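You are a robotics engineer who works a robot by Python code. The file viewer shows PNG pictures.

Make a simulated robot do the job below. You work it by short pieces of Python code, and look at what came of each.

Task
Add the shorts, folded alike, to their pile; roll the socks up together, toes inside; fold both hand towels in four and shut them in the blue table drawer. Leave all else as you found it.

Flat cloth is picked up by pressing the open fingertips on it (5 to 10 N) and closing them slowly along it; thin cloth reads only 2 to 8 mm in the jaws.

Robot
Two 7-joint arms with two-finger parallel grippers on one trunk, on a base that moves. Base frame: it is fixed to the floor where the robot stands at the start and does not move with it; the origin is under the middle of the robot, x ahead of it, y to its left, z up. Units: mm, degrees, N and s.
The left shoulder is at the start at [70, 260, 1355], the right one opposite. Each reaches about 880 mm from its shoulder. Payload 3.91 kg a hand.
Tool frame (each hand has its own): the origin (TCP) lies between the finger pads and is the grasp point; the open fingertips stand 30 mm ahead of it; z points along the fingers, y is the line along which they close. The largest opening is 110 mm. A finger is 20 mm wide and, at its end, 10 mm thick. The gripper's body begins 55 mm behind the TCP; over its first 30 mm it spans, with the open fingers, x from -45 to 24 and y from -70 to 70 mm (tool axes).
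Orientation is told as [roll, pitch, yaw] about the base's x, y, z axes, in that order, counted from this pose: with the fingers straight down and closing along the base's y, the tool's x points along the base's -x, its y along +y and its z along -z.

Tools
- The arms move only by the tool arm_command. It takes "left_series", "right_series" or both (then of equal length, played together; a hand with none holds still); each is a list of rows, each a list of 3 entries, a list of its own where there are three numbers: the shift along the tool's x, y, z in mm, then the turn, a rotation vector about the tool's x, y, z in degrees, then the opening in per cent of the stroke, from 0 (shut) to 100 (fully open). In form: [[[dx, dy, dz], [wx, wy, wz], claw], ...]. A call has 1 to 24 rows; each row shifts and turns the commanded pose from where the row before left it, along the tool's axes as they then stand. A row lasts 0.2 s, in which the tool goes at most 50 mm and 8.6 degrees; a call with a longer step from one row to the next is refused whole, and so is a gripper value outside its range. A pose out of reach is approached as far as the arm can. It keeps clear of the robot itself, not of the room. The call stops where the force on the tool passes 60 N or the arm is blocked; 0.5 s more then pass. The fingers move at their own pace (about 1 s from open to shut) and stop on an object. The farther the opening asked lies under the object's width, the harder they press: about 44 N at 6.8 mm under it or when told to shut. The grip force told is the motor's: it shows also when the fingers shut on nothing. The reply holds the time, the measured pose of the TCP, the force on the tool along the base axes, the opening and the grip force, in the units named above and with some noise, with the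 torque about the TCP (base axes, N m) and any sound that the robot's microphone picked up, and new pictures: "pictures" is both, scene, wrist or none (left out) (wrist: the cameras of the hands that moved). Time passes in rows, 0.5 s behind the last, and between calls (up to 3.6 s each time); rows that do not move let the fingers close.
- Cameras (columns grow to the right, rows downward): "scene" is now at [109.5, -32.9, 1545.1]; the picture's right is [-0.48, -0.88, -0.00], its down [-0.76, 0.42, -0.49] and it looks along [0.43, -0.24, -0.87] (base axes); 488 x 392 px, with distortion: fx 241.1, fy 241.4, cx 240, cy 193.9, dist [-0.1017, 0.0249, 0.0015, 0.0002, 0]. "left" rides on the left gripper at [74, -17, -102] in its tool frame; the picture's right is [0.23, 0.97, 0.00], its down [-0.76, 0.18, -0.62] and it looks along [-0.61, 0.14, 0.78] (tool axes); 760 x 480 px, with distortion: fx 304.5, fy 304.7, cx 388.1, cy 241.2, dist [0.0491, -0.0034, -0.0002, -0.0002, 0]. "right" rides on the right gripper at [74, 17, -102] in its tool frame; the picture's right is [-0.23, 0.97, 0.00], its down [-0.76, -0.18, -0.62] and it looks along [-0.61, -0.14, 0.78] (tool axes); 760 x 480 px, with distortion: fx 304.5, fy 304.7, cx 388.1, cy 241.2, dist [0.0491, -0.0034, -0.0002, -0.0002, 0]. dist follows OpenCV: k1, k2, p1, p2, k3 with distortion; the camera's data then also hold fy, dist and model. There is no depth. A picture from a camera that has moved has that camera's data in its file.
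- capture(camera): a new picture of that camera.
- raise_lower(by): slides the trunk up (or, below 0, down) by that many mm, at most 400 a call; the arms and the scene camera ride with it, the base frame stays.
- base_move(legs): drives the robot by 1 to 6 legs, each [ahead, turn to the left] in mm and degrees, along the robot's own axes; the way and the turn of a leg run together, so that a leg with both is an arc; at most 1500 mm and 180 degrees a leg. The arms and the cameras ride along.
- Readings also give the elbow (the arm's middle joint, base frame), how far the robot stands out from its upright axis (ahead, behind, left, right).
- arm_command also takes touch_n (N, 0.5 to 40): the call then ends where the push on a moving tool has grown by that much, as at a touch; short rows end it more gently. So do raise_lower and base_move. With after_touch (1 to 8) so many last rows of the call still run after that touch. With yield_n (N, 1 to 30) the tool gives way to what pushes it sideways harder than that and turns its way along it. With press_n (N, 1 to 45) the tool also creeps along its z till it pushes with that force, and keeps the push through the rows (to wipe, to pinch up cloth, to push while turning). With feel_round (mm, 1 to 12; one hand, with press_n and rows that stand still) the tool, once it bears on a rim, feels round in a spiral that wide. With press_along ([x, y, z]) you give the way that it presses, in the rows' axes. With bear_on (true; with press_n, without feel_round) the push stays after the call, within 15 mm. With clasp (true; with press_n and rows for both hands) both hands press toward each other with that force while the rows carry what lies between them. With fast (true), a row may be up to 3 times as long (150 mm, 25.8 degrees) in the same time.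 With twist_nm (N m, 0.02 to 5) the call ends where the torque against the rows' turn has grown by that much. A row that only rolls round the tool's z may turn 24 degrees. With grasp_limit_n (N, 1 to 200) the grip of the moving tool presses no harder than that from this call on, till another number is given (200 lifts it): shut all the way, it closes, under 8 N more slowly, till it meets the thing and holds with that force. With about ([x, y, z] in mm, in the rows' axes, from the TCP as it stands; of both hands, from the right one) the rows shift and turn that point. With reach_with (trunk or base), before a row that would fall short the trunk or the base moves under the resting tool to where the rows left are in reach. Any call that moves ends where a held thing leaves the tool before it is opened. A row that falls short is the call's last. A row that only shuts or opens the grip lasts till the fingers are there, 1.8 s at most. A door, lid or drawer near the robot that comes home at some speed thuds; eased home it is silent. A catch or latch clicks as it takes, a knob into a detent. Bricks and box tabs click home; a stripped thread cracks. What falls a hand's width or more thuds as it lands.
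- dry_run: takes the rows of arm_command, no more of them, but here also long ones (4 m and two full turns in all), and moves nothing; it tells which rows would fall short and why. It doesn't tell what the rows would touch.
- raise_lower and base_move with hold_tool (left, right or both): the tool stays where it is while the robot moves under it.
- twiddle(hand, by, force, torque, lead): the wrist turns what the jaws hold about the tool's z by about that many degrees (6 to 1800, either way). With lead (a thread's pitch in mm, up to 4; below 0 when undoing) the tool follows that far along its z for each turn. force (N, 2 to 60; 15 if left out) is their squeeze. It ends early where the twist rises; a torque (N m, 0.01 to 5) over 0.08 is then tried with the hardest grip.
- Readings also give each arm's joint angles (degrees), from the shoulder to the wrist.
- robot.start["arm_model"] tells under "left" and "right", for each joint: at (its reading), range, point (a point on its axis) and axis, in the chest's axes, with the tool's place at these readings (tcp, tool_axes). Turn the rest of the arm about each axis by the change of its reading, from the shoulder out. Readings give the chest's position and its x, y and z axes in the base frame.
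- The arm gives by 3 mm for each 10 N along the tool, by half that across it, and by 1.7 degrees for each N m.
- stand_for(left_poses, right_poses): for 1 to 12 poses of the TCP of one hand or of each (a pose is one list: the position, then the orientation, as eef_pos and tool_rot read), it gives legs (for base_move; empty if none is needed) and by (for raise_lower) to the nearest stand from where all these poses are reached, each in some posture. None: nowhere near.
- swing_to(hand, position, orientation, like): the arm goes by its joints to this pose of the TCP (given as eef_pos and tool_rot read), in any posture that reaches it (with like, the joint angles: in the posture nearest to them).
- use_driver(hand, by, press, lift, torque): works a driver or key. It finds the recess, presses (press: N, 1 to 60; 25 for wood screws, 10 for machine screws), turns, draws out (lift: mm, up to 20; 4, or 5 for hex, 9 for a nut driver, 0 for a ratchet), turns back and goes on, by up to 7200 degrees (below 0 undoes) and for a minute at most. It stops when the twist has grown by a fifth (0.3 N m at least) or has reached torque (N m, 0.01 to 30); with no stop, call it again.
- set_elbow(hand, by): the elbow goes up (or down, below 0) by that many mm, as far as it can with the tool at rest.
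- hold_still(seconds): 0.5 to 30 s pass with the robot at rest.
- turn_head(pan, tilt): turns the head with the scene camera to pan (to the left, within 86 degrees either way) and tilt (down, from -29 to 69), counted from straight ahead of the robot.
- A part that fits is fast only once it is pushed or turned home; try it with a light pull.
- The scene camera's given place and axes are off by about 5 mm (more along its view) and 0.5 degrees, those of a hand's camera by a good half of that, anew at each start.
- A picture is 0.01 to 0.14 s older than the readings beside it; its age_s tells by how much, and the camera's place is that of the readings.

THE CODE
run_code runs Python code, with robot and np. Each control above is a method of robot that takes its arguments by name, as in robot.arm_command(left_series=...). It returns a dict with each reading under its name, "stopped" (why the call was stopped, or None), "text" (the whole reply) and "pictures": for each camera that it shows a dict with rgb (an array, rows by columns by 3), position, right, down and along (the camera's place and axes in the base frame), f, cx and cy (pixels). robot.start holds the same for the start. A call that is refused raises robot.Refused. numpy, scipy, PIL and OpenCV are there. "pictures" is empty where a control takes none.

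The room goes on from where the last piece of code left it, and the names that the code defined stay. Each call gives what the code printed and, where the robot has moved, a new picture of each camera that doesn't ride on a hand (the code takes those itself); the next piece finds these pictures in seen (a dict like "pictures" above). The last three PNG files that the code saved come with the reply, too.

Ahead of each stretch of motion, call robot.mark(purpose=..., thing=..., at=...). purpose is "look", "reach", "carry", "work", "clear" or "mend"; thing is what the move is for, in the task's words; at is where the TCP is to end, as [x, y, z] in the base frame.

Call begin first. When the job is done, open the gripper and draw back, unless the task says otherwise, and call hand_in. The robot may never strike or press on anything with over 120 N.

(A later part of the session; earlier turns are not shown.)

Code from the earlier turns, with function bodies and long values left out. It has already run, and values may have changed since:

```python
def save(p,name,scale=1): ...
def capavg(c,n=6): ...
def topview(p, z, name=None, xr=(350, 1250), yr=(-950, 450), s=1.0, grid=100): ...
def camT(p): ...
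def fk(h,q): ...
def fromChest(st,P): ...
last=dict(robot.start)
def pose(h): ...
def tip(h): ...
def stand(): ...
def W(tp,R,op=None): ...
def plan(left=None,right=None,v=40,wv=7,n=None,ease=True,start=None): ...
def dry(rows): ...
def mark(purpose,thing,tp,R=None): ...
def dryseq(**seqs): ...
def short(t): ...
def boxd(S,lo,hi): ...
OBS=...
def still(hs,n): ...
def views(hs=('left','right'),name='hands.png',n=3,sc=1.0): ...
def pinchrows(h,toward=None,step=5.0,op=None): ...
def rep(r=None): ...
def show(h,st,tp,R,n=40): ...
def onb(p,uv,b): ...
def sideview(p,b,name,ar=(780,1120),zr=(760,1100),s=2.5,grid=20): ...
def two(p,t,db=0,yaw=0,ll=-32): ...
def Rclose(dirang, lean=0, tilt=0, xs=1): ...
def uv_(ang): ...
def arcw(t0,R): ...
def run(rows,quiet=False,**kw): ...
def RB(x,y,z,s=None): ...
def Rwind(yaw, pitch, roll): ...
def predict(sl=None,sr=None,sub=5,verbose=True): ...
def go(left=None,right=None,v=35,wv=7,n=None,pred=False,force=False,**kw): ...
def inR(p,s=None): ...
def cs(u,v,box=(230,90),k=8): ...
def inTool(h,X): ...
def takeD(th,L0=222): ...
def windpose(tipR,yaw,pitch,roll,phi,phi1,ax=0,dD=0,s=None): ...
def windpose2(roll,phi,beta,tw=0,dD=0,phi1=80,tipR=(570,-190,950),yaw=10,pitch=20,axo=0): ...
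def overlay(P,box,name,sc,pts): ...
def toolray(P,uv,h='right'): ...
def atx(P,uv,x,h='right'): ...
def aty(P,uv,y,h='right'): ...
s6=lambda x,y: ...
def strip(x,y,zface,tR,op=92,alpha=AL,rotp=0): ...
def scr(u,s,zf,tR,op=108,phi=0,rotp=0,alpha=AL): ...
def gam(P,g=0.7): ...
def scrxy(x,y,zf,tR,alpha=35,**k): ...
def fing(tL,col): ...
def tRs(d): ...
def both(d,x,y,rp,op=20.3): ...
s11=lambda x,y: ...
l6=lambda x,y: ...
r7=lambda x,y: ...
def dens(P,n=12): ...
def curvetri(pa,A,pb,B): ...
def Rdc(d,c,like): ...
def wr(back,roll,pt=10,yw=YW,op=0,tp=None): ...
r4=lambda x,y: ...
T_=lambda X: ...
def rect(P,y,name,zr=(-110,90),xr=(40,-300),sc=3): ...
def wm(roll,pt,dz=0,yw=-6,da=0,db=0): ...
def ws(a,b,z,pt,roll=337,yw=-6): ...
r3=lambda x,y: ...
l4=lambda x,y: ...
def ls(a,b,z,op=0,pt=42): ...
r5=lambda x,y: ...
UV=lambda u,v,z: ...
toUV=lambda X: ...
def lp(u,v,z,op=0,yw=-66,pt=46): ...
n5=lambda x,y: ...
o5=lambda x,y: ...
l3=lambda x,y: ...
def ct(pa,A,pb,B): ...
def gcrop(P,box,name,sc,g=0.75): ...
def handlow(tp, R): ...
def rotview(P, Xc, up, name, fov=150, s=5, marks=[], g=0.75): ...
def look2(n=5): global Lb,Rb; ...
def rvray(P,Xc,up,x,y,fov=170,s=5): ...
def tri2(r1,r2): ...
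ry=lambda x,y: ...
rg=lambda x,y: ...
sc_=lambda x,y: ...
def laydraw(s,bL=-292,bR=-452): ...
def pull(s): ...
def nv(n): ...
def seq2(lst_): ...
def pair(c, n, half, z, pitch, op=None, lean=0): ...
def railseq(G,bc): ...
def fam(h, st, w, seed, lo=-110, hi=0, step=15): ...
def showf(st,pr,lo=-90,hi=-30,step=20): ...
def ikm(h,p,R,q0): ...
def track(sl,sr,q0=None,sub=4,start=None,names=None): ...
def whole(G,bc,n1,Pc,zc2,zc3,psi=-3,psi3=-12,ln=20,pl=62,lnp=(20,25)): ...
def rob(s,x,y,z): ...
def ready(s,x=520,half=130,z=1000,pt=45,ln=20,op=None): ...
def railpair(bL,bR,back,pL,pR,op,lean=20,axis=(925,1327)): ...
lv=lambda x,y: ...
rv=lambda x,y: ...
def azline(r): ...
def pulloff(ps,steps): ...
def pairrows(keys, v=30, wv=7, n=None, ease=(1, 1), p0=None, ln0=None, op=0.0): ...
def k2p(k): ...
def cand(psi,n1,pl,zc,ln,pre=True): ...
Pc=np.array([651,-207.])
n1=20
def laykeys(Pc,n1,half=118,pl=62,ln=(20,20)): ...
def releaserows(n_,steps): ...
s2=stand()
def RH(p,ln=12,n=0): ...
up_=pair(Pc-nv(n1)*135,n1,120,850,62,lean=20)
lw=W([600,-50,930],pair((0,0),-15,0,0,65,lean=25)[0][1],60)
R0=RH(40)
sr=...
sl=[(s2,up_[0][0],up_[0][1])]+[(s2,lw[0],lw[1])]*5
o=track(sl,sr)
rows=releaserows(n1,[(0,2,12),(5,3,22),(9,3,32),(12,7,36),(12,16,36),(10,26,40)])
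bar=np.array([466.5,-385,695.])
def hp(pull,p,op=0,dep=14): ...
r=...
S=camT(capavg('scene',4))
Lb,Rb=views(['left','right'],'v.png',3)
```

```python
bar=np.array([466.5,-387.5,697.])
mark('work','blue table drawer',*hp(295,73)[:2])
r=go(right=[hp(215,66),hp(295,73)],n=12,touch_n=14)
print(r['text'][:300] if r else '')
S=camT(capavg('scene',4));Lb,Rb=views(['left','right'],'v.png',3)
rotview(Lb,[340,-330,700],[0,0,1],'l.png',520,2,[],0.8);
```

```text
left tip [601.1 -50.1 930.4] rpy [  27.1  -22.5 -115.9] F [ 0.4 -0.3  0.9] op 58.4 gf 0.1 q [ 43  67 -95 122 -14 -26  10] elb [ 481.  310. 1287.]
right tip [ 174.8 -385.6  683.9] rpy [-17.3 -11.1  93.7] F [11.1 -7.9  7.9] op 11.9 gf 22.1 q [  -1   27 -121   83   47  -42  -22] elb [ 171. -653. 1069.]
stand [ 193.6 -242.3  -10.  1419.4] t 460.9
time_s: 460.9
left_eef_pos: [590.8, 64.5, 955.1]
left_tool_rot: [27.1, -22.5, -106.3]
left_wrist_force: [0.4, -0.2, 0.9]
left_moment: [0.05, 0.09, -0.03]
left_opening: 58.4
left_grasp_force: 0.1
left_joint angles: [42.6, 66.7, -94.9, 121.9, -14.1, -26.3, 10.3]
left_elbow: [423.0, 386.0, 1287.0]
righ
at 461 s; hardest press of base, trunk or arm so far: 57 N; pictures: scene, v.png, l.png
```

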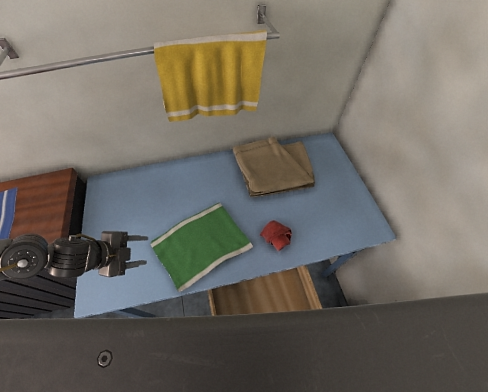

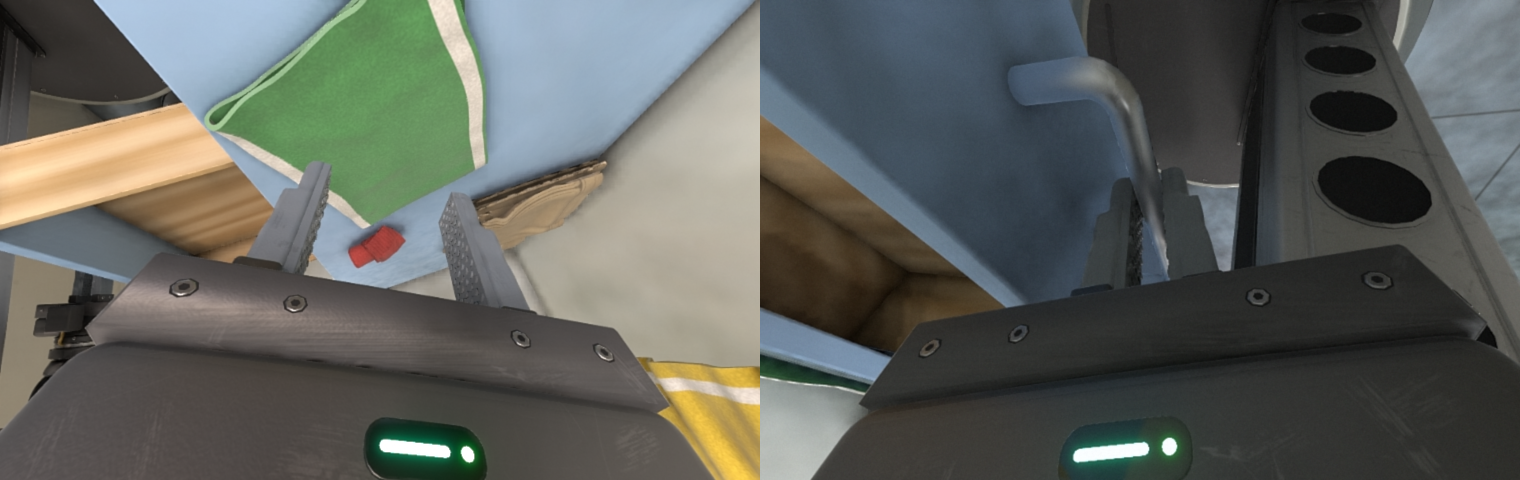

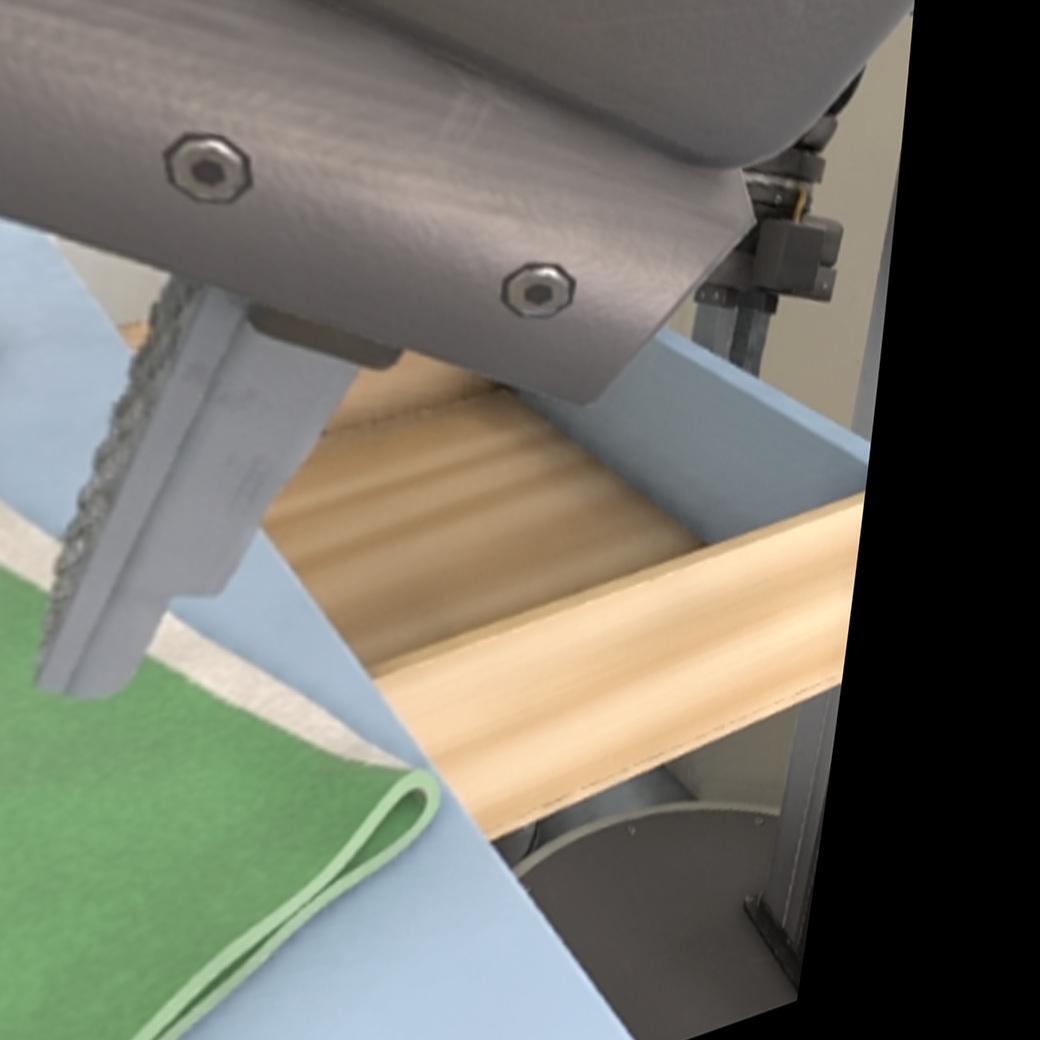

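```python
LT6,ST6=Lb,camT(capavg('scene',8))
rotview(ST6,[440,-375,700],[1,0,0],'s.png',520,2,[],0.8)
lr=lambda x,y:rvray(LT6,[340,-330,700],[0,0,1],x,y,520,2)
def at(r,k,v): C,d=r;return (C+d*(v-C[k])/d[k]).round(1)
for nm,p in[('Lwall top outer',(600,592)),('Lwall top inner',(600,581)),('Lwall bottom',(660,762)),('Rwall/floor',(420,410))]:
    print(nm,[at(lr(*p),2,z) for z in((725,740) if 'top' in nm else (645,660))])
print('front/floor',[at(lr(600,465),0,a) for a in(222,228)],'front top',[at(lr(750,376),0,a) for a in(204,210)],[at(lr(740,384),0,a) for a in(222,228)])
topview(LT6,786,'l.png',(470,830),(-420,0),2.2,50)
```

```text
Lwall top outer [array([ 359.1, -231.1,  725. ]), array([ 371. , -214.4,  740. ])]
Lwall top inner [array([ 354.7, -237.7,  725. ]), array([ 366.8, -220.6,  740. ])]
Lwall bottom [array([ 343.4, -201.4,  645. ]), array([ 353.3, -189.6,  660. ])]
Rwall/floor [array([ 284.9, -562.3,  645. ]), array([ 297.2, -535.5,  660. ])]
front/floor [array([ 222. , -431.4,  647.5]), array([ 228. , -422.8,  653.5])] front top [array([ 204. , -323.9,  749. ]), array([ 210. , -317.5,  753.1])] [array([ 222. , -311.1,  754.1]), array([ 228. , -304.5,  758.3])]
at 461 s; hardest press of base, trunk or arm so far: 57 N; pictures: s.png, l.png
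```

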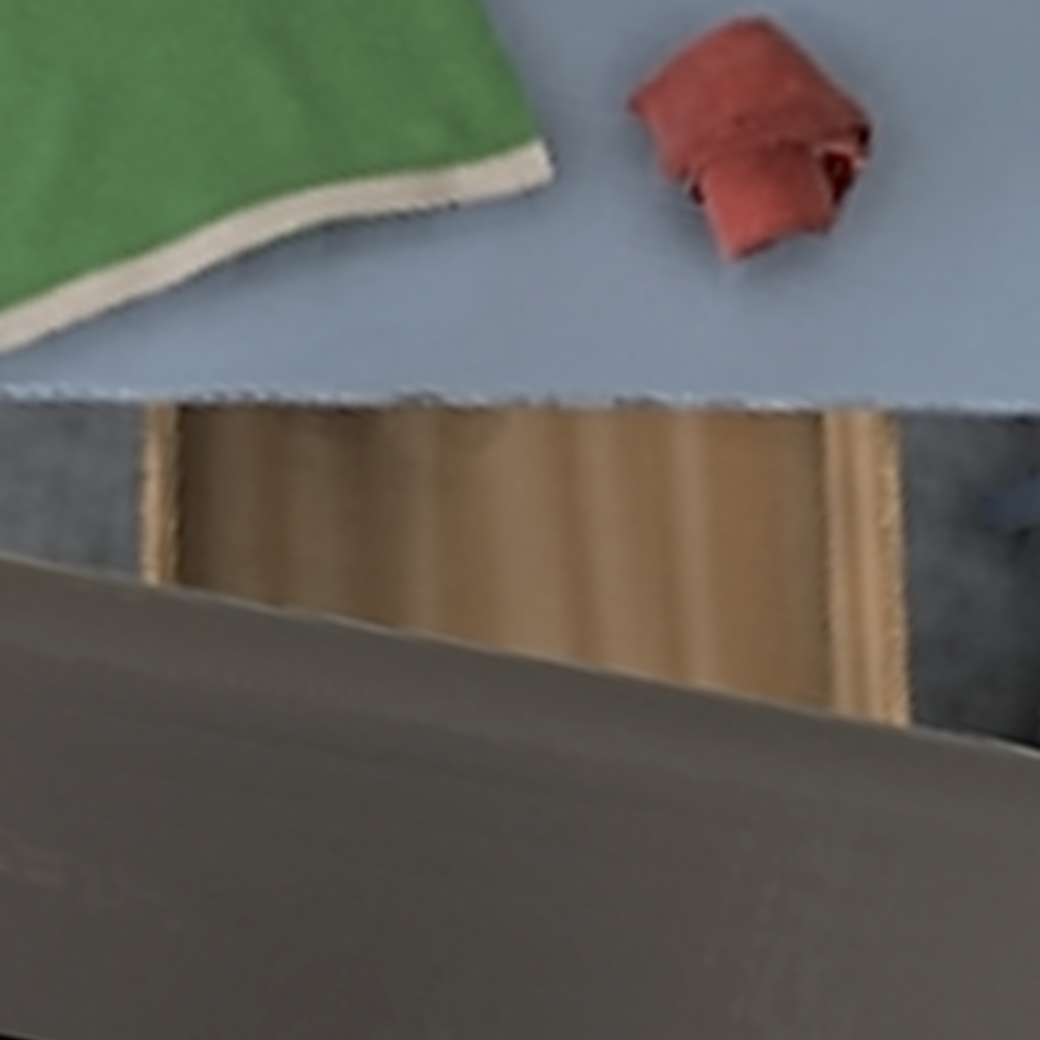

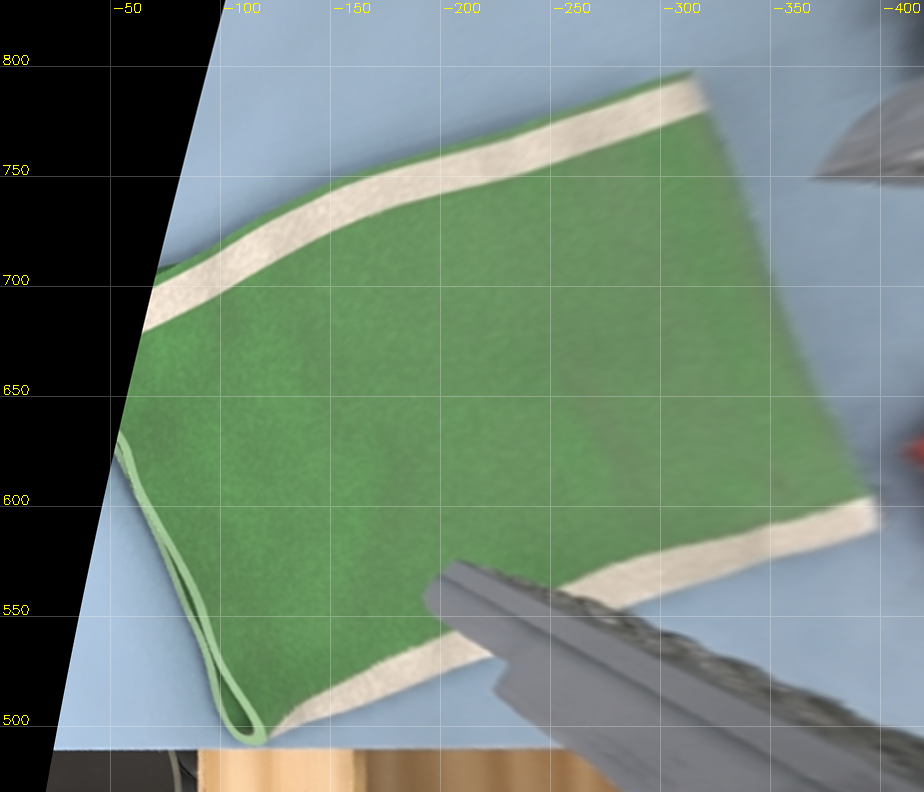

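```python
sr_=lambda x,y:rvray(ST6,[440,-375,700],[1,0,0],x,y,520,2)
for nm,p,zs in[('L outer top',(144,500),(745,)),('L inner top',(177,500),(745,)),('R floor',(828,550),(652,)),('R inner top',(880,550),(745,)),('R outer top',(904,550),(745,))]:
    print(nm,[at(sr_(*p),2,z) for z in zs])
s2=stand();PF=np.array([727,-174.5]);PN=np.array([578,-233.5]);Pm=(PF+PN)/2;hf=np.linalg.norm(PF-PN)/2;n2=np.degrees(np.arctan2(*(PF-PN)[::-1]))-90;print(Pm,hf,n2)
def dkeys(z0=652,bc=-376,ln=4):
    return [(452,bc,0,hf+2,z0+140,82,ln,ln),(428,bc,0,hf+2,z0+108,80,ln,ln),(375,bc,0,hf+2,z0+55,78,ln,ln),(335,bc,0,hf+2,z0+16,76,ln,ln)]
for lnp in[(10,10),(15,15),(15,20)]:
    L=[(s2,(W(*lw),W([165,-392,770],RH(73)))),(s2,(W([680,-110,900],pair((0,0),-45,0,0,78,lean=20)[0][1]),W([400,-340,880],RH(82,15,-30)))),(s2,pair(Pm,n2,hf,830,89.9,lean=lnp)),(s2,pair(Pm,n2,hf,786,89.9,lean=lnp)),(s2,pair(Pm,n2,hf,925,89.9,lean=lnp)),(s2,pair((570,-290),-30,hf,935,80,lean=10)),(s2,pair((460,-370),0,hf,925,78,lean=6))]+[(s2,k2p(k)) for k in dkeys()]
    sl,sr=seq2(L);print(lnp,short(dryseq(left=sl,right=sr)))
track(sl,sr,sub=3);
```

```text
L outer top [array([ 440.3, -193.8,  745. ])]
L inner top [array([ 440.5, -208.9,  745. ])]
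R floor [array([ 433.2, -546.6,  652. ])]
R inner top [array([ 421.8, -545.6,  745. ])]
R outer top [array([ 422. , -557.7,  745. ])]
[ 652.5 -204. ] 80.12802256389459 -68.39776391592606
(10, 10) left : row 7, 11 (row 7: the arm would meet the other arm; short by 80.0 mm and 15.0 degrees; another posture of the arm reaches the last pose; )
right : row 3, 5, 6, 7 (row 3: the arm would meet the robot's body; short by 60.0 mm and 11.0 degrees; another posture of the arm reaches the last pose; )
(15, 15) left : row 11 (row 11: the arm would meet the robot's body; short by 6.0 mm and 0.0 degrees; another posture of the arm reaches the last pose; )
right : row 3, 6 (row 3: the arm would meet the robot's body; short by 60.0 mm and 11.0 degrees; another posture of the arm reaches the last pose; )
(15, 20) left : row 11 (row 11: the arm would meet the robot's body; short by 6.0 mm and 0.0 degrees; another posture of the arm reaches the last pose; )
right : row 3 (row 3: the arm would meet the robot's body; short by 62.0 mm and 12.0 degrees; another posture of the arm reaches the last pose; )
1 (0, [42, 66, -95, 122, -14, -27, 10]) (0, [-2, 32, -124, 103, 67, -46, -44]) {}
2 (0, [63, 42, -99, 93, -48, -3, 7]) (0, [23, 21, -113, 123, 73, -87, -31]) {}
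3 (0, [67, 10, -115, 49, -57, 14, -14]) (0, [0, -12, -50, 85, 43, -70, -25]) {'table': 48}
4 (0, [61, 3, -121, 33, -53, 22, -18]) (0, [0, -12, -46, 77, 30, -62, -15]) {'table': 4}
5 (0, [77, 17, -111, 70, -63, 11, -4]) (0, [17, -1, -73, 101, 45, -94, -2]) {}
6 (0, [68, 24, -104, 111, -60, -31, 58]) (0, [12, 14, -64, 120, 36, -103, -40]) {}
7 (4, [67, -12, -120, 117, -84, -43, 144]) (0, [-4, 24, -52, 131, 47, -99, -90]) {}
8 (0, [54, -8, -127, 91, -58, -45, 110]) (0, [-20, -6, -14, 107, 35, -78, -124]) {'table': 25}
9 (0, [47, -8, -127, 86, -55, -51, 104]) (0, [-25, -12, -3, 103, 16, -69, -119]) {'table': 26}
10 (0, [37, -10, -132, 75, -44, -56, 95]) (0, [-30, -9, 0, 95, 1, -54, -106]) {}
11 (0, [28, -12, -135, 64, -33, -58, 85]) (0, [-33, -4, -2, 87, -2, -42, -100]) {}
at 461 s; hardest press of base, trunk or arm so far: 57 N; pictures: scene
```

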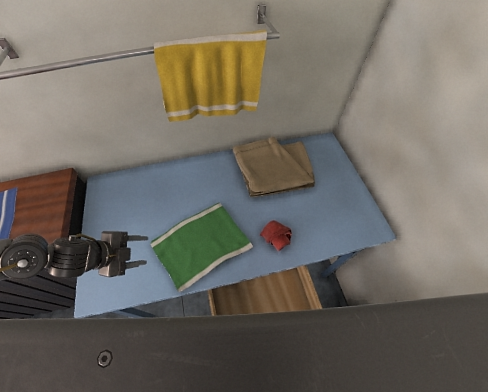

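```python
def LH(p,ln,n): return pair((0,0),n,0,0,p,lean=ln)[0][1]
def route(lnp,bc,lnm=25):
    A=[(W(*lw),W([165,-392,775],RH(72))),(W(*lw),W([400,-400,860],RH(62,20,0))),(W([660,-70,915],LH(70,22,-25)),W([560,-340,875],RH(68,lnm,0))),(W([700,-125,880],LH(80,20,-48)),W([580,-275,860],RH(82,lnm,-38)))]
    B=[pair(Pm,n2,hf,825,89.9,lean=lnp),pair(Pm,n2,hf,786,89.9,lean=lnp),pair(Pm,n2,hf,925,89.9,lean=lnp),pair((590,-280),-25,hf,935,72,lean=15),pair((490,bc),0,hf,900,72,lean=10)]+[k2p(k) for k in dkeys(bc=bc)]
    return seq2([(s2,p) for p in A+B])
for lnp in[(10,15),(15,20)]:
    for bc in(-350,-376):
        sl,sr=route(lnp,bc);print(lnp,bc,short(dryseq(left=sl,right=sr)))
sl,sr=route((15,20),-350);track(sl,sr,sub=3);
```

```text
(10, 15) -350 every row is in reach
(10, 15) -376 left : row 13 (row 13: the arm would meet the robot's body; short by 6.0 mm and 0.0 degrees; another posture of the arm reaches the last pose; )
(15, 20) -350 every row is in reach
(15, 20) -376 left : row 13 (row 13: the arm would meet the robot's body; short by 6.0 mm and 0.0 degrees; another posture of the arm reaches the last pose; )
1 (0, [42, 66, -95, 122, -14, -27, 10]) (0, [-3, 32, -124, 103, 69, -45, -46]) {}
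2 (0, [42, 66, -95, 122, -14, -27, 10]) (0, [27, 40, -121, 122, 43, -52, -31]) {}
3 (0, [54, 57, -94, 109, -32, -16, 15]) (0, [52, 28, -108, 108, -18, -42, 29]) {}
4 (0, [64, 36, -100, 83, -50, 1, 3]) (0, [41, 14, -90, 98, -42, -58, 73]) {}
5 (0, [66, 9, -115, 48, -57, 15, -15]) (0, [30, 3, -77, 84, -43, -68, 89]) {'table': 43}
6 (0, [61, 3, -121, 33, -53, 22, -18]) (0, [31, 2, -85, 76, -32, -61, 86]) {'table': 4}
7 (0, [77, 17, -111, 70, -63, 11, -4]) (0, [9, -9, -38, 99, -63, -95, 69]) {}
8 (0, [63, 33, -102, 115, -47, -38, 47]) (0, [-6, -11, -11, 117, -71, -95, 1]) {}
9 (0, [63, -7, -124, 115, -84, -56, 141]) (1, [-23, -12, -5, 125, -3, -87, -100]) {}
10 (0, [53, -4, -127, 95, -58, -48, 109]) (0, [-19, 4, -23, 107, 6, -79, -84]) {'table': 25}
11 (0, [47, -4, -128, 90, -54, -53, 104]) (0, [-22, 5, -23, 103, 6, -70, -84]) {'table': 26}
12 (0, [37, -7, -133, 79, -43, -58, 96]) (0, [-27, 7, -23, 95, 6, -54, -83]) {}
13 (0, [29, -9, -137, 69, -32, -59, 86]) (0, [-30, 7, -24, 86, 7, -42, -82]) {}
at 461 s; hardest press of base, trunk or arm so far: 57 N; pictures: scene
```

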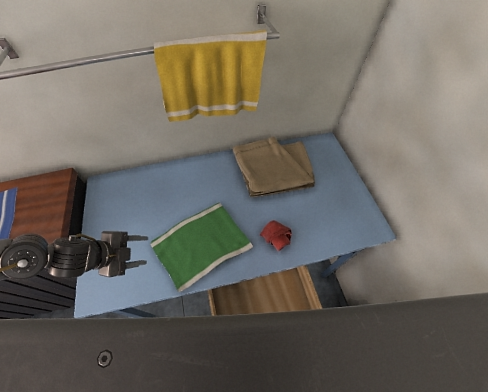

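```python
lnp=(12,16)
Rn=pose('right')[1];t0=tip('right')
hov=pair(Pm,n2,hf,812,89.9,72,lean=lnp)
mark('clear','blue table drawer',[165,-392,775],RH(72))
r=run({'right':[[[0,0,0],[0,0,0],27/1.1]]},grasp_limit_n=200)
Rw=[W(t0-Rn[:,2]*45,Rn,27),W([166,-395,778],RH(71),30),W([400,-400,860],RH(62,20,0),50),W([560,-340,872],RH(68,25,0),65),W([580,-272,852],RH(82,24,-38),72),hov[1]]
Lw=[W([640,-60,920],LH(69,23,-22),62),W([700,-120,872],LH(80,18,-48),70),hov[0]]
rows=plan(left=Lw,right=Rw,v=38,wv=7.5);txt=dry(rows);print(len(rows['right']),txt)
P,Rs=plan.smp['right'];print([(P[i]+30*Rs[i][:,2]).round().astype(int).tolist() for i in range(0,10)])
if 'every' in txt:
    mark('reach','green hand towel',hov[1][0],hov[1][1])
    r=run(rows)
    S=camT(capavg('scene',4));Lb,Rb=views(['left','right'],'v.png',4)
    topview(Lb,787,'l.png',(560,830),(-340,0),3,20);topview(Rb,787,'r.png',(470,740),(-420,-80),3,20)
```

```text
left_mean force : [0.38, -0.63, 0.79]
   right_mean force : [-1.34, 0.53, -0.04]
left tip [600.1 -49.5 930.8] rpy [  27.2  -22.5 -115.9] F [ 0.3 -0.7  0.8] op 58.4 gf 0.0 q [ 43  67 -95 122 -14 -26  10] elb [ 481.  310. 1287.]
right tip [ 175.  -385.6  684. ] rpy [-17.3 -10.9  94.4] F [-1.4  0.7  0.1] op 26.9 gf 0.1 q [   0   27 -121   83   47  -42  -23] elb [ 172. -653. 1070.]
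stand [ 193.6 -242.3  -10.  1419.4] t 462.2
25 every row is in reach
[[175, -386, 684], [167, -391, 701], [162, -395, 737], [165, -395, 775], [177, -395, 795], [203, -396, 813], [240, -397, 827], [284, -398, 840], [330, -399, 849], [373, -400, 856]]
left tip [ 726.3 -174.8  811.9] rpy [-1.000e-01 -1.210e+01 -1.585e+02] F [ 0.4 -0.3  0.5] op 70.3 gf 0.1 q [  64    9 -112   47  -57    9  -16] elb [ 642.  -26. 1242.]
right tip [ 574.2 -237.   806. ] rpy [  1.4 -15.2  20.1] F [-0.9  0.8  0.1] op 70.7 gf 0.0 q [ 30   1 -74  77 -48 -64  92] elb [ 411. -521. 1094.]
stand [ 193.6 -242.3  -10.  1419.2] t 468.1
at 468 s; hardest press of base, trunk or arm so far: 57 N; pictures: scene, v.png, l.png, r.png
```

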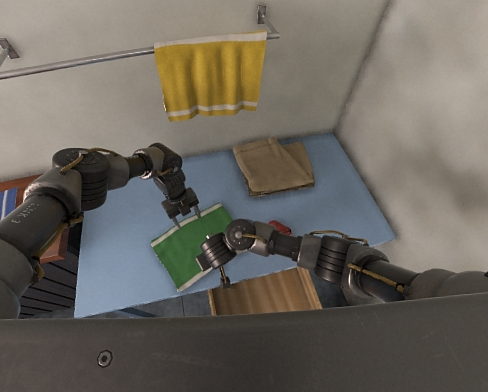

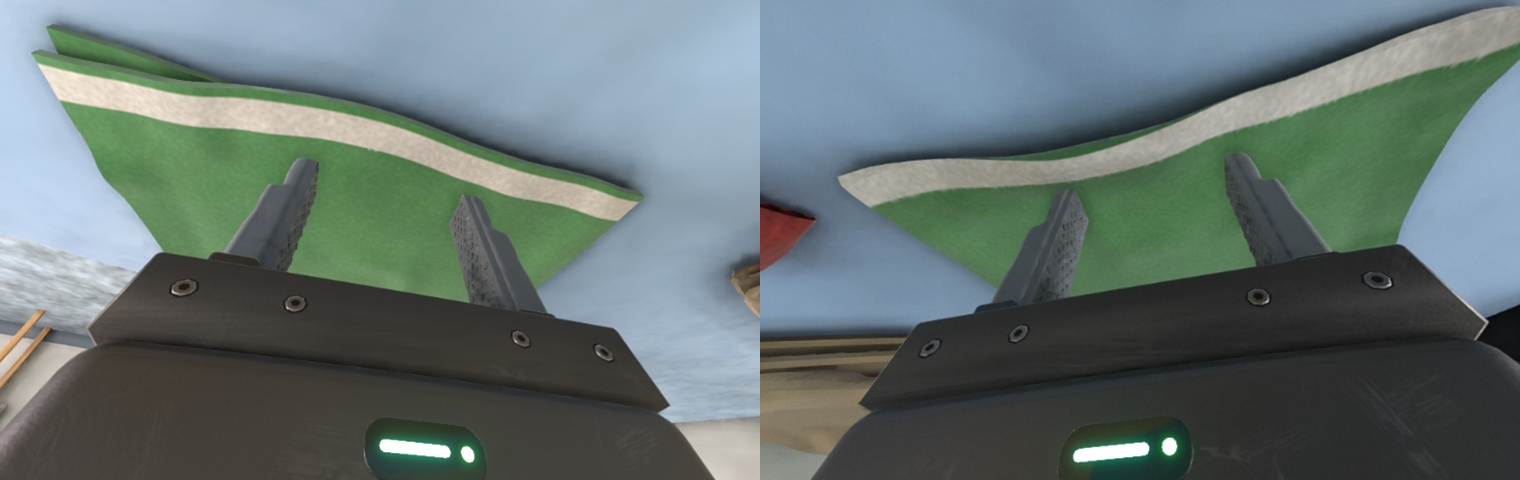

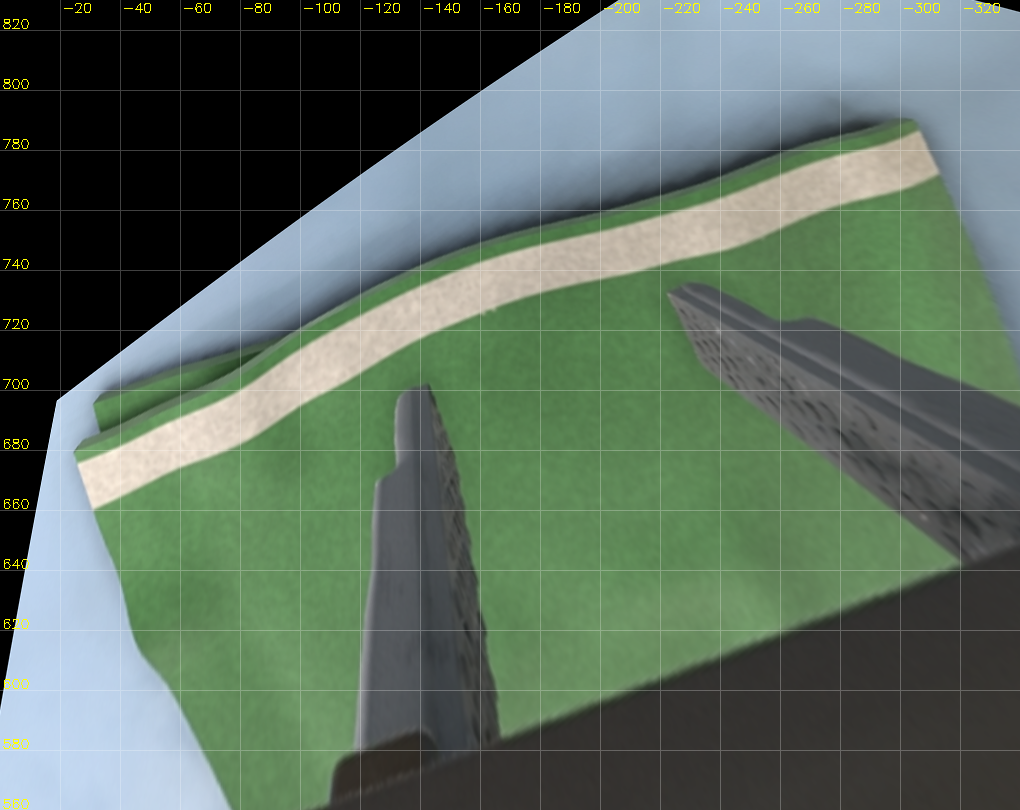

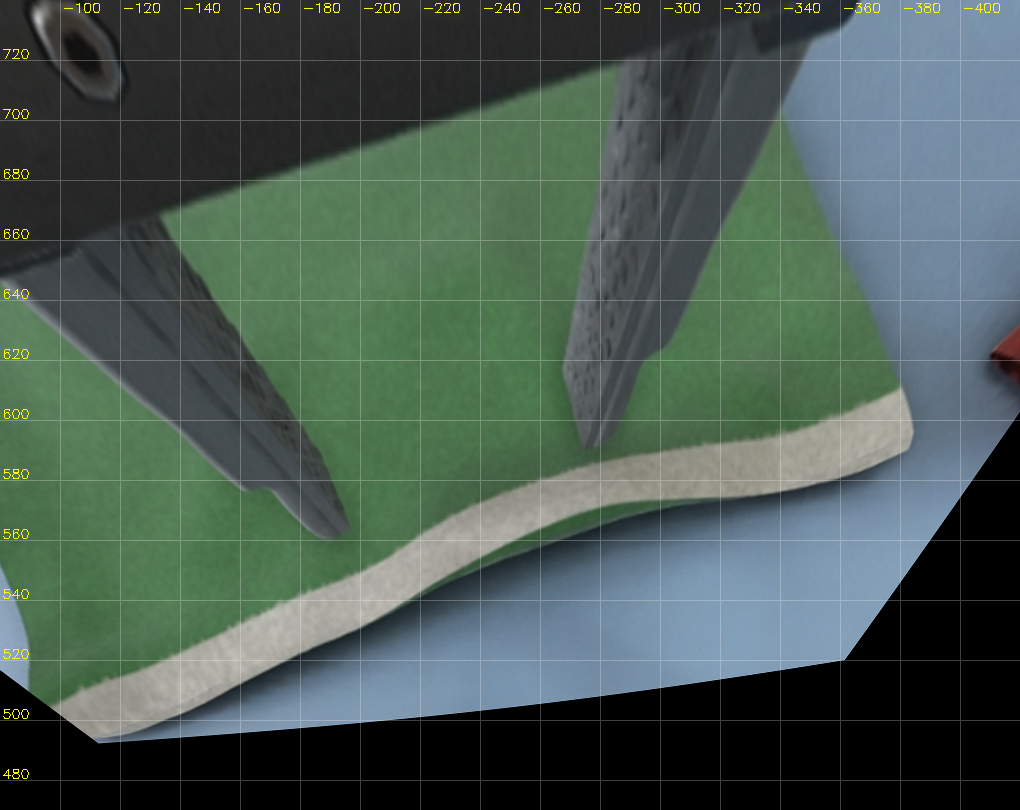

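```python
print(r['text'][-400:])
PF=np.array([725.3,-172]);PN=np.array([576,-230.5]);Pm=(PF+PN)/2;hf=np.linalg.norm(PF-PN)/2;n2=np.degrees(np.arctan2(*(PF-PN)[::-1]))-90
pw=pair(Pm,n2,hf,793,89.9,71,lean=(13,16))
mark('reach','green hand towel',pw[1][0]-[0,0,6],pw[1][1])
r=go(left=[pw[0]],right=[pw[1]],n=4)
if r and not r['stopped']:
    rows={h:still([h],5)[h]+pinchrows(h) for h in('left','right')}
    print(len(rows['left']),len(rows['right']))
    r=run(rows,press_n=8,press_along=[0.25,0,0.968])
    S=camT(capavg('scene',3));Lb,Rb=views(['left','right'],'v.png',3)
```

```text
allow a turn about the tool's z of: [160.0, -330.0]
trunk travel left (down, up): [-929.0, 11.0]
robot x, y, heading: [231.3, -206.6, -0.4]
stands out: [620.0, 280.0, 380.0, 320.0]
chest position: [230.0, -208.5, 1419.2]
chest axes: [[1.0, -0.0081, -0.0001], [0.0081, 1.0, 0.0001], [0.0001, -0.0001, 1.0]]
head pan, tilt: [-3.0, 58.0]
hardest press of base, trunk or arm so far: 57 N
stops so far: 1
left tip [ 725.4 -172.6  793. ] rpy [ 1.000e-01 -1.280e+01 -1.585e+02] F [0.4 0.1 0.7] op 70.3 gf 0.1 q [  62    7 -114   40  -56   12  -19] elb [ 632.  -40. 1229.]
right tip [ 577.5 -231.3  793.4] rpy [ -0.2 -16.3  21.6] F [-0.7  0.5  0.4] op 70.7 gf 0.1 q [ 31   0 -79  74 -42 -63  89] elb [ 417. -515. 1098.]
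stand [ 193.6 -242.3  -10.  1419.2] t 469.4
21 21
   left_mean force : [0.13, 0.09, 7.61]
   right_mean force : [-0.5, 0.43, 7.58]
left tip [ 725.4 -172.6  787.8] rpy [   0.5  -13.1 -159. ] F [-0.7 -1.   9. ] op 9.8 gf 44.4 q [  61    6 -114   37  -55   14  -21] elb [ 629.  -48. 1224.]
right tip [ 577.2 -229.6  788.9] rpy [ -0.1 -16.4  21.4] F [-0.4  0.9  7.3] op 8.4 gf 44.3 q [ 31  -1 -80  73 -40 -62  88] elb [ 416. -513. 1097.]
stand [ 193.6 -242.3  -10.  1419.2] t 481.9
at 482 s; hardest press of base, trunk or arm so far: 57 N; pictures: scene, v.png
```

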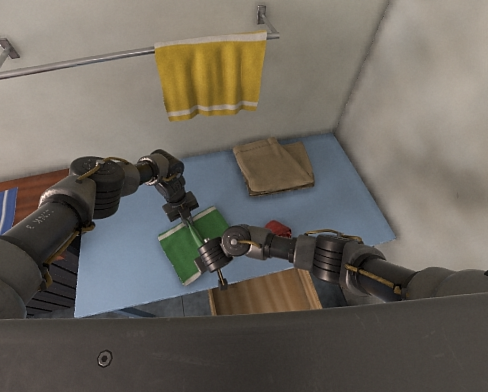

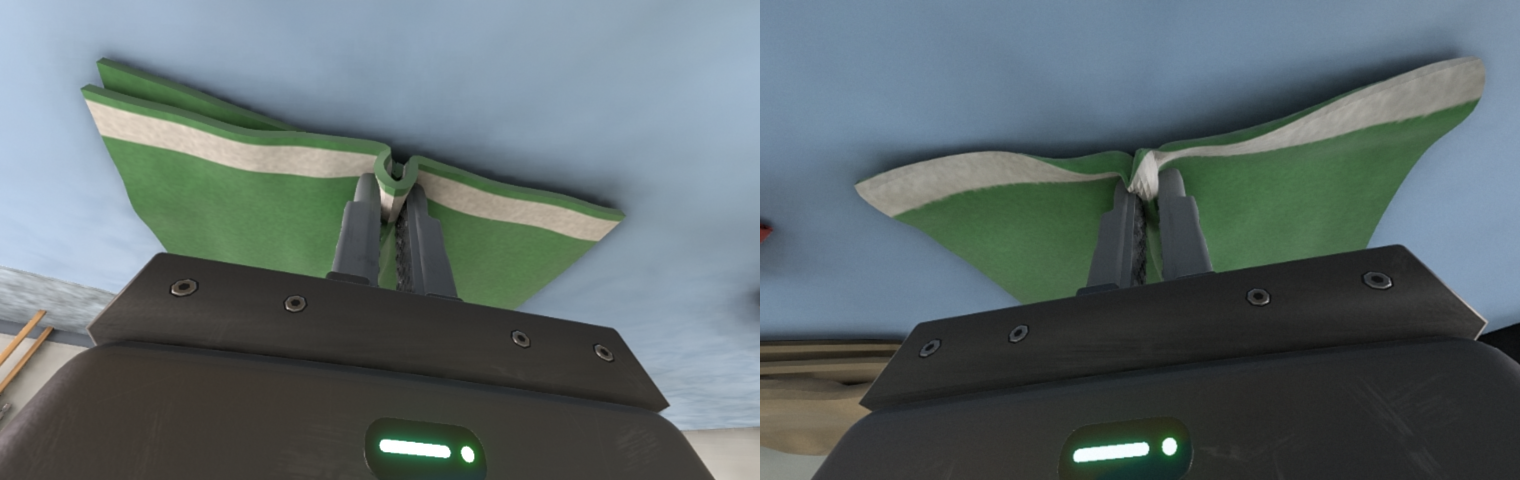

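```python
OBS['dwallL']=([224,-213,640],[482,-196,749]);OBS['dwallR']=([224,-566,640],[482,-549,749]);OBS['dfront']=([203,-580,640],[226,-172,754])
def handpts(h,tp,R,op=10):
    s=-1 if h=='left' else 1
    pts=[[x,y,z] for x in(-24,0,24) for y in(-55,0,55) for z in(-85,-105,-125)]+[[-45,y,z] for y in(-22,22) for z in(-85,-120)]
    pts+=[[x,y,z] for x in(-10,10) for y,z in((op/2+10,0),(-op/2-10,0),(op/2+15,-25),(-op/2-15,-25),(op/2+17,-60),(-op/2-17,-60))]
    c=np.array([74,17*s,-132.]);up=np.array([.76,.18*s,.62]);rt=np.array([-.23*s,.97,0]);al=np.array([-.61,-.14*s,.78])
    pts+=[c+u*up+r_*rt+a_*al for u in(-21,0,21) for r_ in(-21,0,21) for a_ in(2,-25)]
    return np.array(tp)+np.array(pts,float)@R.T
def dclear(smp,op=10):
    out={}
    for h,(P,Rs) in smp.items():
        for k in('dwallL','dwallR','dfront','table'):
            out[h[0]+k]=round(min(boxd(np.c_[handpts(h,p+30*R[:,2],R,op),np.zeros(len(handpts(h,p,R)))],*OBS[k]) for p,R in zip(P,Rs)))
    return {k:v for k,v in out.items() if v<40}
def dkeys(z0=652,bc=-355,half=81,lnL=0,lnR=8):
    return [(461,bc,0,half,z0+138,78,lnL+3,lnR),(440,bc,0,half,z0+108,76,lnL+2,lnR),(392,bc,0,half,z0+56,72,lnL,lnR),(350,bc,0,half,z0+17,68,lnL,lnR)]
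def ckeys(bc=-355,half=81):
    return [(*Pm,n2,half,845,89.9,13,16),(Pm[0]-3,Pm[1]-3,n2+3,half,915,88,13,16),(590,-275,-28,half,935,74,14,15),(478,bc+10,-4,half,915,73,9,10),(458,bc,0,half,850,77,5,8)]
for bc in(-350,-360):
    ks=ckeys(bc)+dkeys(bc=bc)
    sl,sr=seq2([(s2,k2p(k)) for k in ks]);print(short(dryseq(left=sl,right=sr)))
    rows=pairrows(ks,v=30);print(len(rows['left']),dry(rows),dclear(plan.smp))
track(sl,sr,sub=3);
```

```text
left : row 9 (row 9: the arm would meet the robot's body; short by 27.0 mm and 2.0 degrees; another posture of the arm reaches the last pose; )
29 left hand would fall short: row 14 (row 14: the arm would meet the robot's body; short by 17.0 mm and 1.0 degrees; another posture of the arm reaches the last pose; with reach_with the robot looks for a place from which the rows are in reach) {'ldwallL': 17, 'ldfront': 28, 'ltable': 6, 'rdwallR': 16, 'rdfront': 28, 'rtable': 7}
left : row 9 (row 9: the arm would meet the robot's body; short by 36.0 mm and 2.0 degrees; another posture of the arm reaches the last pose; )
30 left hand would fall short: row 14 (row 14: the arm would meet the robot's body; short by 3.0 mm and 0.0 degrees; another posture of the arm reaches the last pose; with reach_with the robot looks for a place from which the rows are in reach) {'ldwallL': 14, 'ldfront': 28, 'ltable': 6, 'rdwallR': 9, 'rdfront': 28, 'rtable': 7}
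1 (0, [67, 13, -109, 56, -60, 7, -13]) (0, [26, -1, -65, 83, -60, -74, 94]) {'table': 26}
2 (0, [72, 21, -104, 74, -65, 3, -3]) (0, [8, -12, -35, 96, -64, -98, 64]) {}
3 (0, [61, 33, -96, 113, -54, -35, 44]) (0, [-6, -12, -12, 117, -69, -97, 2]) {}
4 (0, [66, -9, -125, 119, -84, -53, 141]) (0, [-25, -12, -4, 129, -13, -90, -88]) {}
5 (0, [59, -10, -126, 104, -74, -50, 131]) (0, [-25, -8, -4, 119, -10, -83, -91]) {}
6 (0, [52, -7, -127, 92, -62, -50, 112]) (0, [-22, -5, -5, 107, -10, -74, -88]) {'table': 17}
7 (0, [46, -8, -127, 85, -60, -55, 107]) (0, [-25, -2, -7, 103, -10, -65, -86]) {'table': 17}
8 (0, [35, -11, -130, 72, -52, -61, 100]) (0, [-30, 1, -9, 94, -7, -47, -87]) {'table': 45}
9 (0, [24, -12, -132, 61, -34, -67, 83]) (0, [-32, 2, -10, 85, -6, -31, -88]) {}
at 482 s; hardest press of base, trunk or arm so far: 57 N; pictures: scene
```

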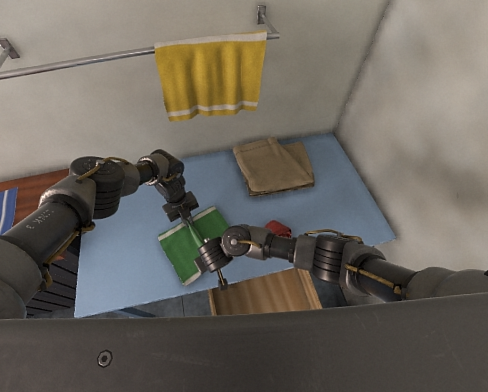

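```python
def dkeys(z0=652,bc=-352,half=81,lnL=0,lnR=8,pf=68,n=0):
    k=lambda a,dz,p,l:(*(np.array([400,bc])+nv(n)*(a-400)),n,half,z0+dz,p,lnL+l,lnR)
    return [k(461,138,pf+8,8),k(440,108,pf+7,5),k(392,56,pf+4,1),k(350,17,pf,0)]
def ckeys(bc=-352,half=81,lc=25,pc=72,n=0):
    return [(*Pm,n2,half,845,89.9,13,16),(Pm[0]-3,Pm[1]-3,n2+3,half,912,88,14,16),(595,-272,-30,half,925,pc+2,lc-5,16),(500,bc+18,n-8,half,905,pc,lc,12),(460,bc,n,half,850,pc+3,lc*0.6,8)]
for psi in(-10,-18):
  for lc,pc in[(25,72),(25,82),(12,82)]:
    for pf,n in[(68,0),(73,0),(70,-6)]:
        s3=(s2[0],s2[1],psi,1420);ck=ckeys(lc=lc,pc=pc,n=n);dk=dkeys(pf=pf,n=n)
        sl,sr=seq2([(s2,k2p(k)) for k in ck[:2]]+[(s3,k2p(k)) for k in ck[2:]+dk]);print(psi,lc,pc,pf,n,short(dryseq(left=sl,right=sr))[:110])
```

```text
-10 25 72 68 0 every row is in reach
-10 25 72 73 0 every row is in reach
-10 25 72 70 -6 every row is in reach
-10 25 82 68 0 every row is in reach
-10 25 82 73 0 every row is in reach
-10 25 82 70 -6 every row is in reach
-10 12 82 68 0 left : row 9 (row 9: the arm would meet the robot's body; short by 27.0 mm and 2.0 degrees; another posture of
-10 12 82 73 0 every row is in reach
-10 12 82 70 -6 every row is in reach
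-18 25 72 68 0 every row is in reach
-18 25 72 73 0 every row is in reach
-18 25 72 70 -6 every row is in reach
-18 25 82 68 0 every row is in reach
-18 25 82 73 0 every row is in reach
-18 25 82 70 -6 every row is in reach
-18 12 82 68 0 left : row 9 (row 9: the arm would meet the robot's body; short by 16.0 mm and 1.0 degrees; another posture of
-18 12 82 73 0 every row is in reach
-18 12 82 70 -6 every row is in reach
at 482 s; hardest press of base, trunk or arm so far: 57 N; pictures: scene
```

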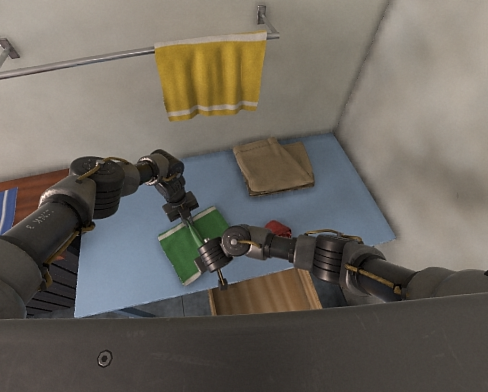

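```python
ck=ckeys(lc=22,pc=76,n=-1);dk=dkeys(pf=70,n=-1,half=82)
rows=pairrows(ck+dk,v=30);print(len(rows['left']),dry(rows),dclear(plan.smp))
rows=pairrows(ck+dk[:1],v=30);txt=dry(rows);print(len(rows['left']),txt)
if 'every' in txt:
    mark('work','green hand towel',*k2p(dk[0])[1][:2])
    r=run(rows)
    S=camT(capavg('scene',3));Lb,Rb=views(['left','right'],'v.png',3)
    rotview(Lb,[455,-300,730],[0,0,1],'l.png',260,3.2,[],0.8);rotview(Rb,[455,-410,730],[0,0,1],'r.png',260,3.2,[],0.7)
```

```text
28 every row is in reach {'ldwallL': 20, 'ldfront': 34, 'ltable': 6, 'rdwallR': 17, 'rdfront': 30, 'rtable': 7}
22 every row is in reach
left tip [ 461.3 -273.4  787.1] rpy [ 11.9  -7.7 -92.8] F [-0.9 -3.1  0.9] op 9.4 gf 42.9 q [  38   10 -104   96  -53  -64   76] elb [ 534.   -6. 1116.]
right tip [ 459.4 -436.4  786.4] rpy [-11.9  -8.2  90.4] F [-1.3  4.1  0.2] op 7.7 gf 44.0 q [-22  -3  -8 106 -12 -73 -82] elb [ 110. -472. 1057.]
stand [ 193.5 -242.3  -10.  1419.3] t 487.7
at 489 s; hardest press of base, trunk or arm so far: 57 N; pictures: scene, v.png, l.png, r.png
```

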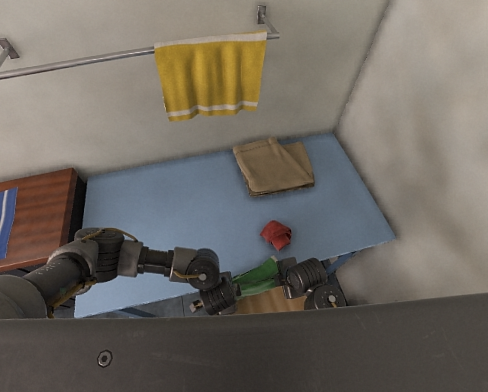

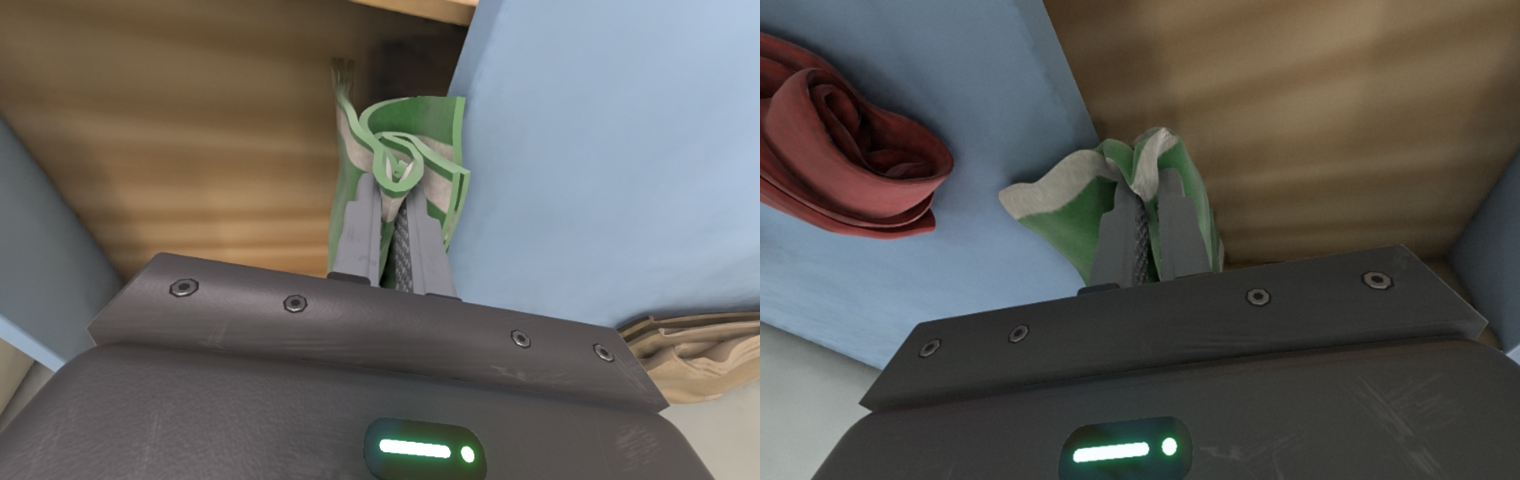

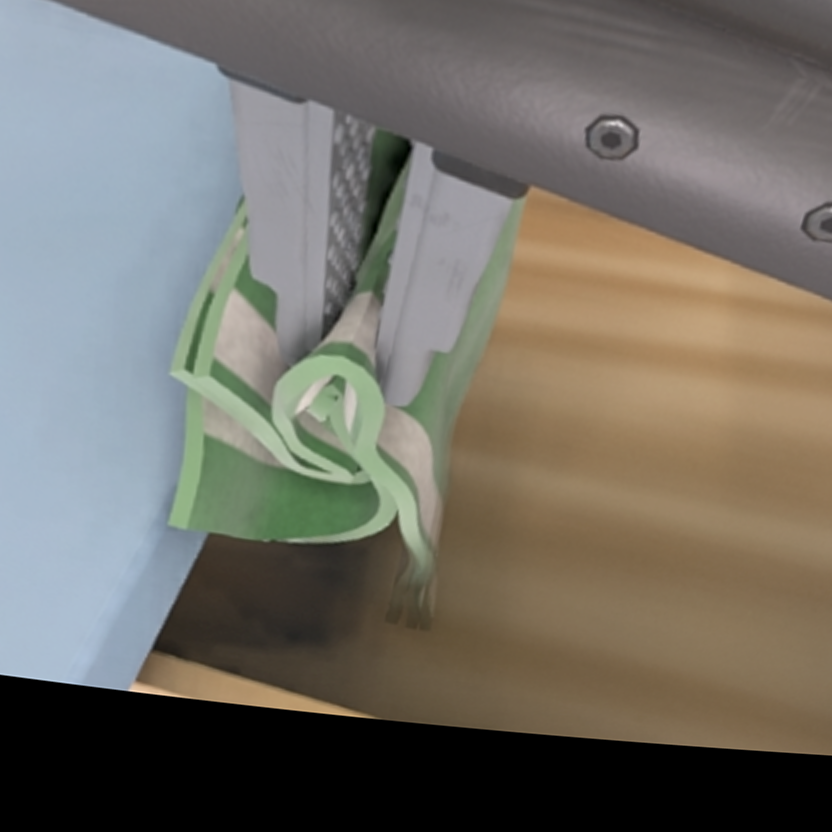

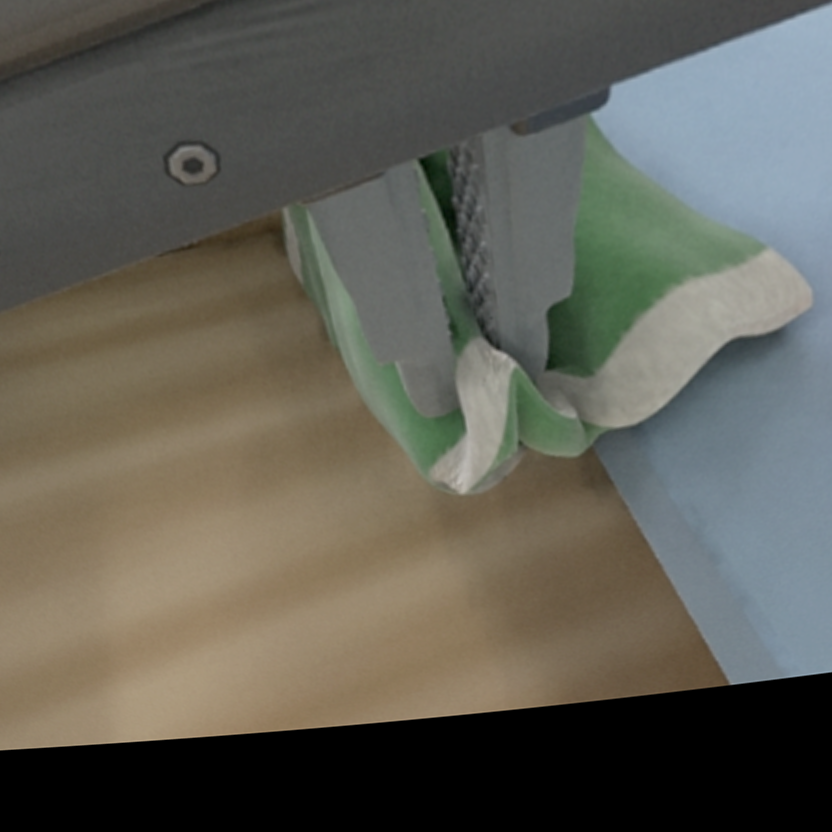

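```python
bc=-354
ks=[(415,bc,-1,80.5,800,78,9,8),(382,bc,-1,80,800,79,9,8),(400,bc,-1,80,790,79,9,8),(452,bc,-1,80,783,79,8,8)]
rows=pairrows(ks,n=16);txt=dry(rows);print(len(rows['left']),txt,dclear(plan.smp))
if 'every' in txt:
    mark('mend','green hand towel',*k2p(ks[-1])[1][:2])
    r=run(rows)
    S=camT(capavg('scene',3));Lb,Rb=views(['left','right'],'v.png',3)
    rotview(Lb,[455,-290,720],[0,0,1],'l.png',260,3.2,[],0.65);rotview(Rb,[455,-420,720],[0,0,1],'r.png',260,3.2,[],0.65)
```

```text
16 every row is in reach {'ltable': 10, 'rtable': 11}
left tip [ 454.6 -272.7  783.2] rpy [ 11.6  -7.9 -92.9] F [ 0.6 -1.4 -0.1] op 9.4 gf 42.6 q [  39    9 -107   96  -51  -64   77] elb [ 537.  -11. 1118.]
right tip [ 452.1 -434.7  782.8] rpy [-11.3  -7.6  90.4] F [-1.   2.4 -0.3] op 7.7 gf 43.8 q [-22  -1 -11 106  -9 -73 -82] elb [ 106. -479. 1057.]
stand [ 193.6 -242.3  -10.  1419.3] t 493.1
at 495 s; hardest press of base, trunk or arm so far: 57 N; pictures: scene, v.png, l.png, r.png
```

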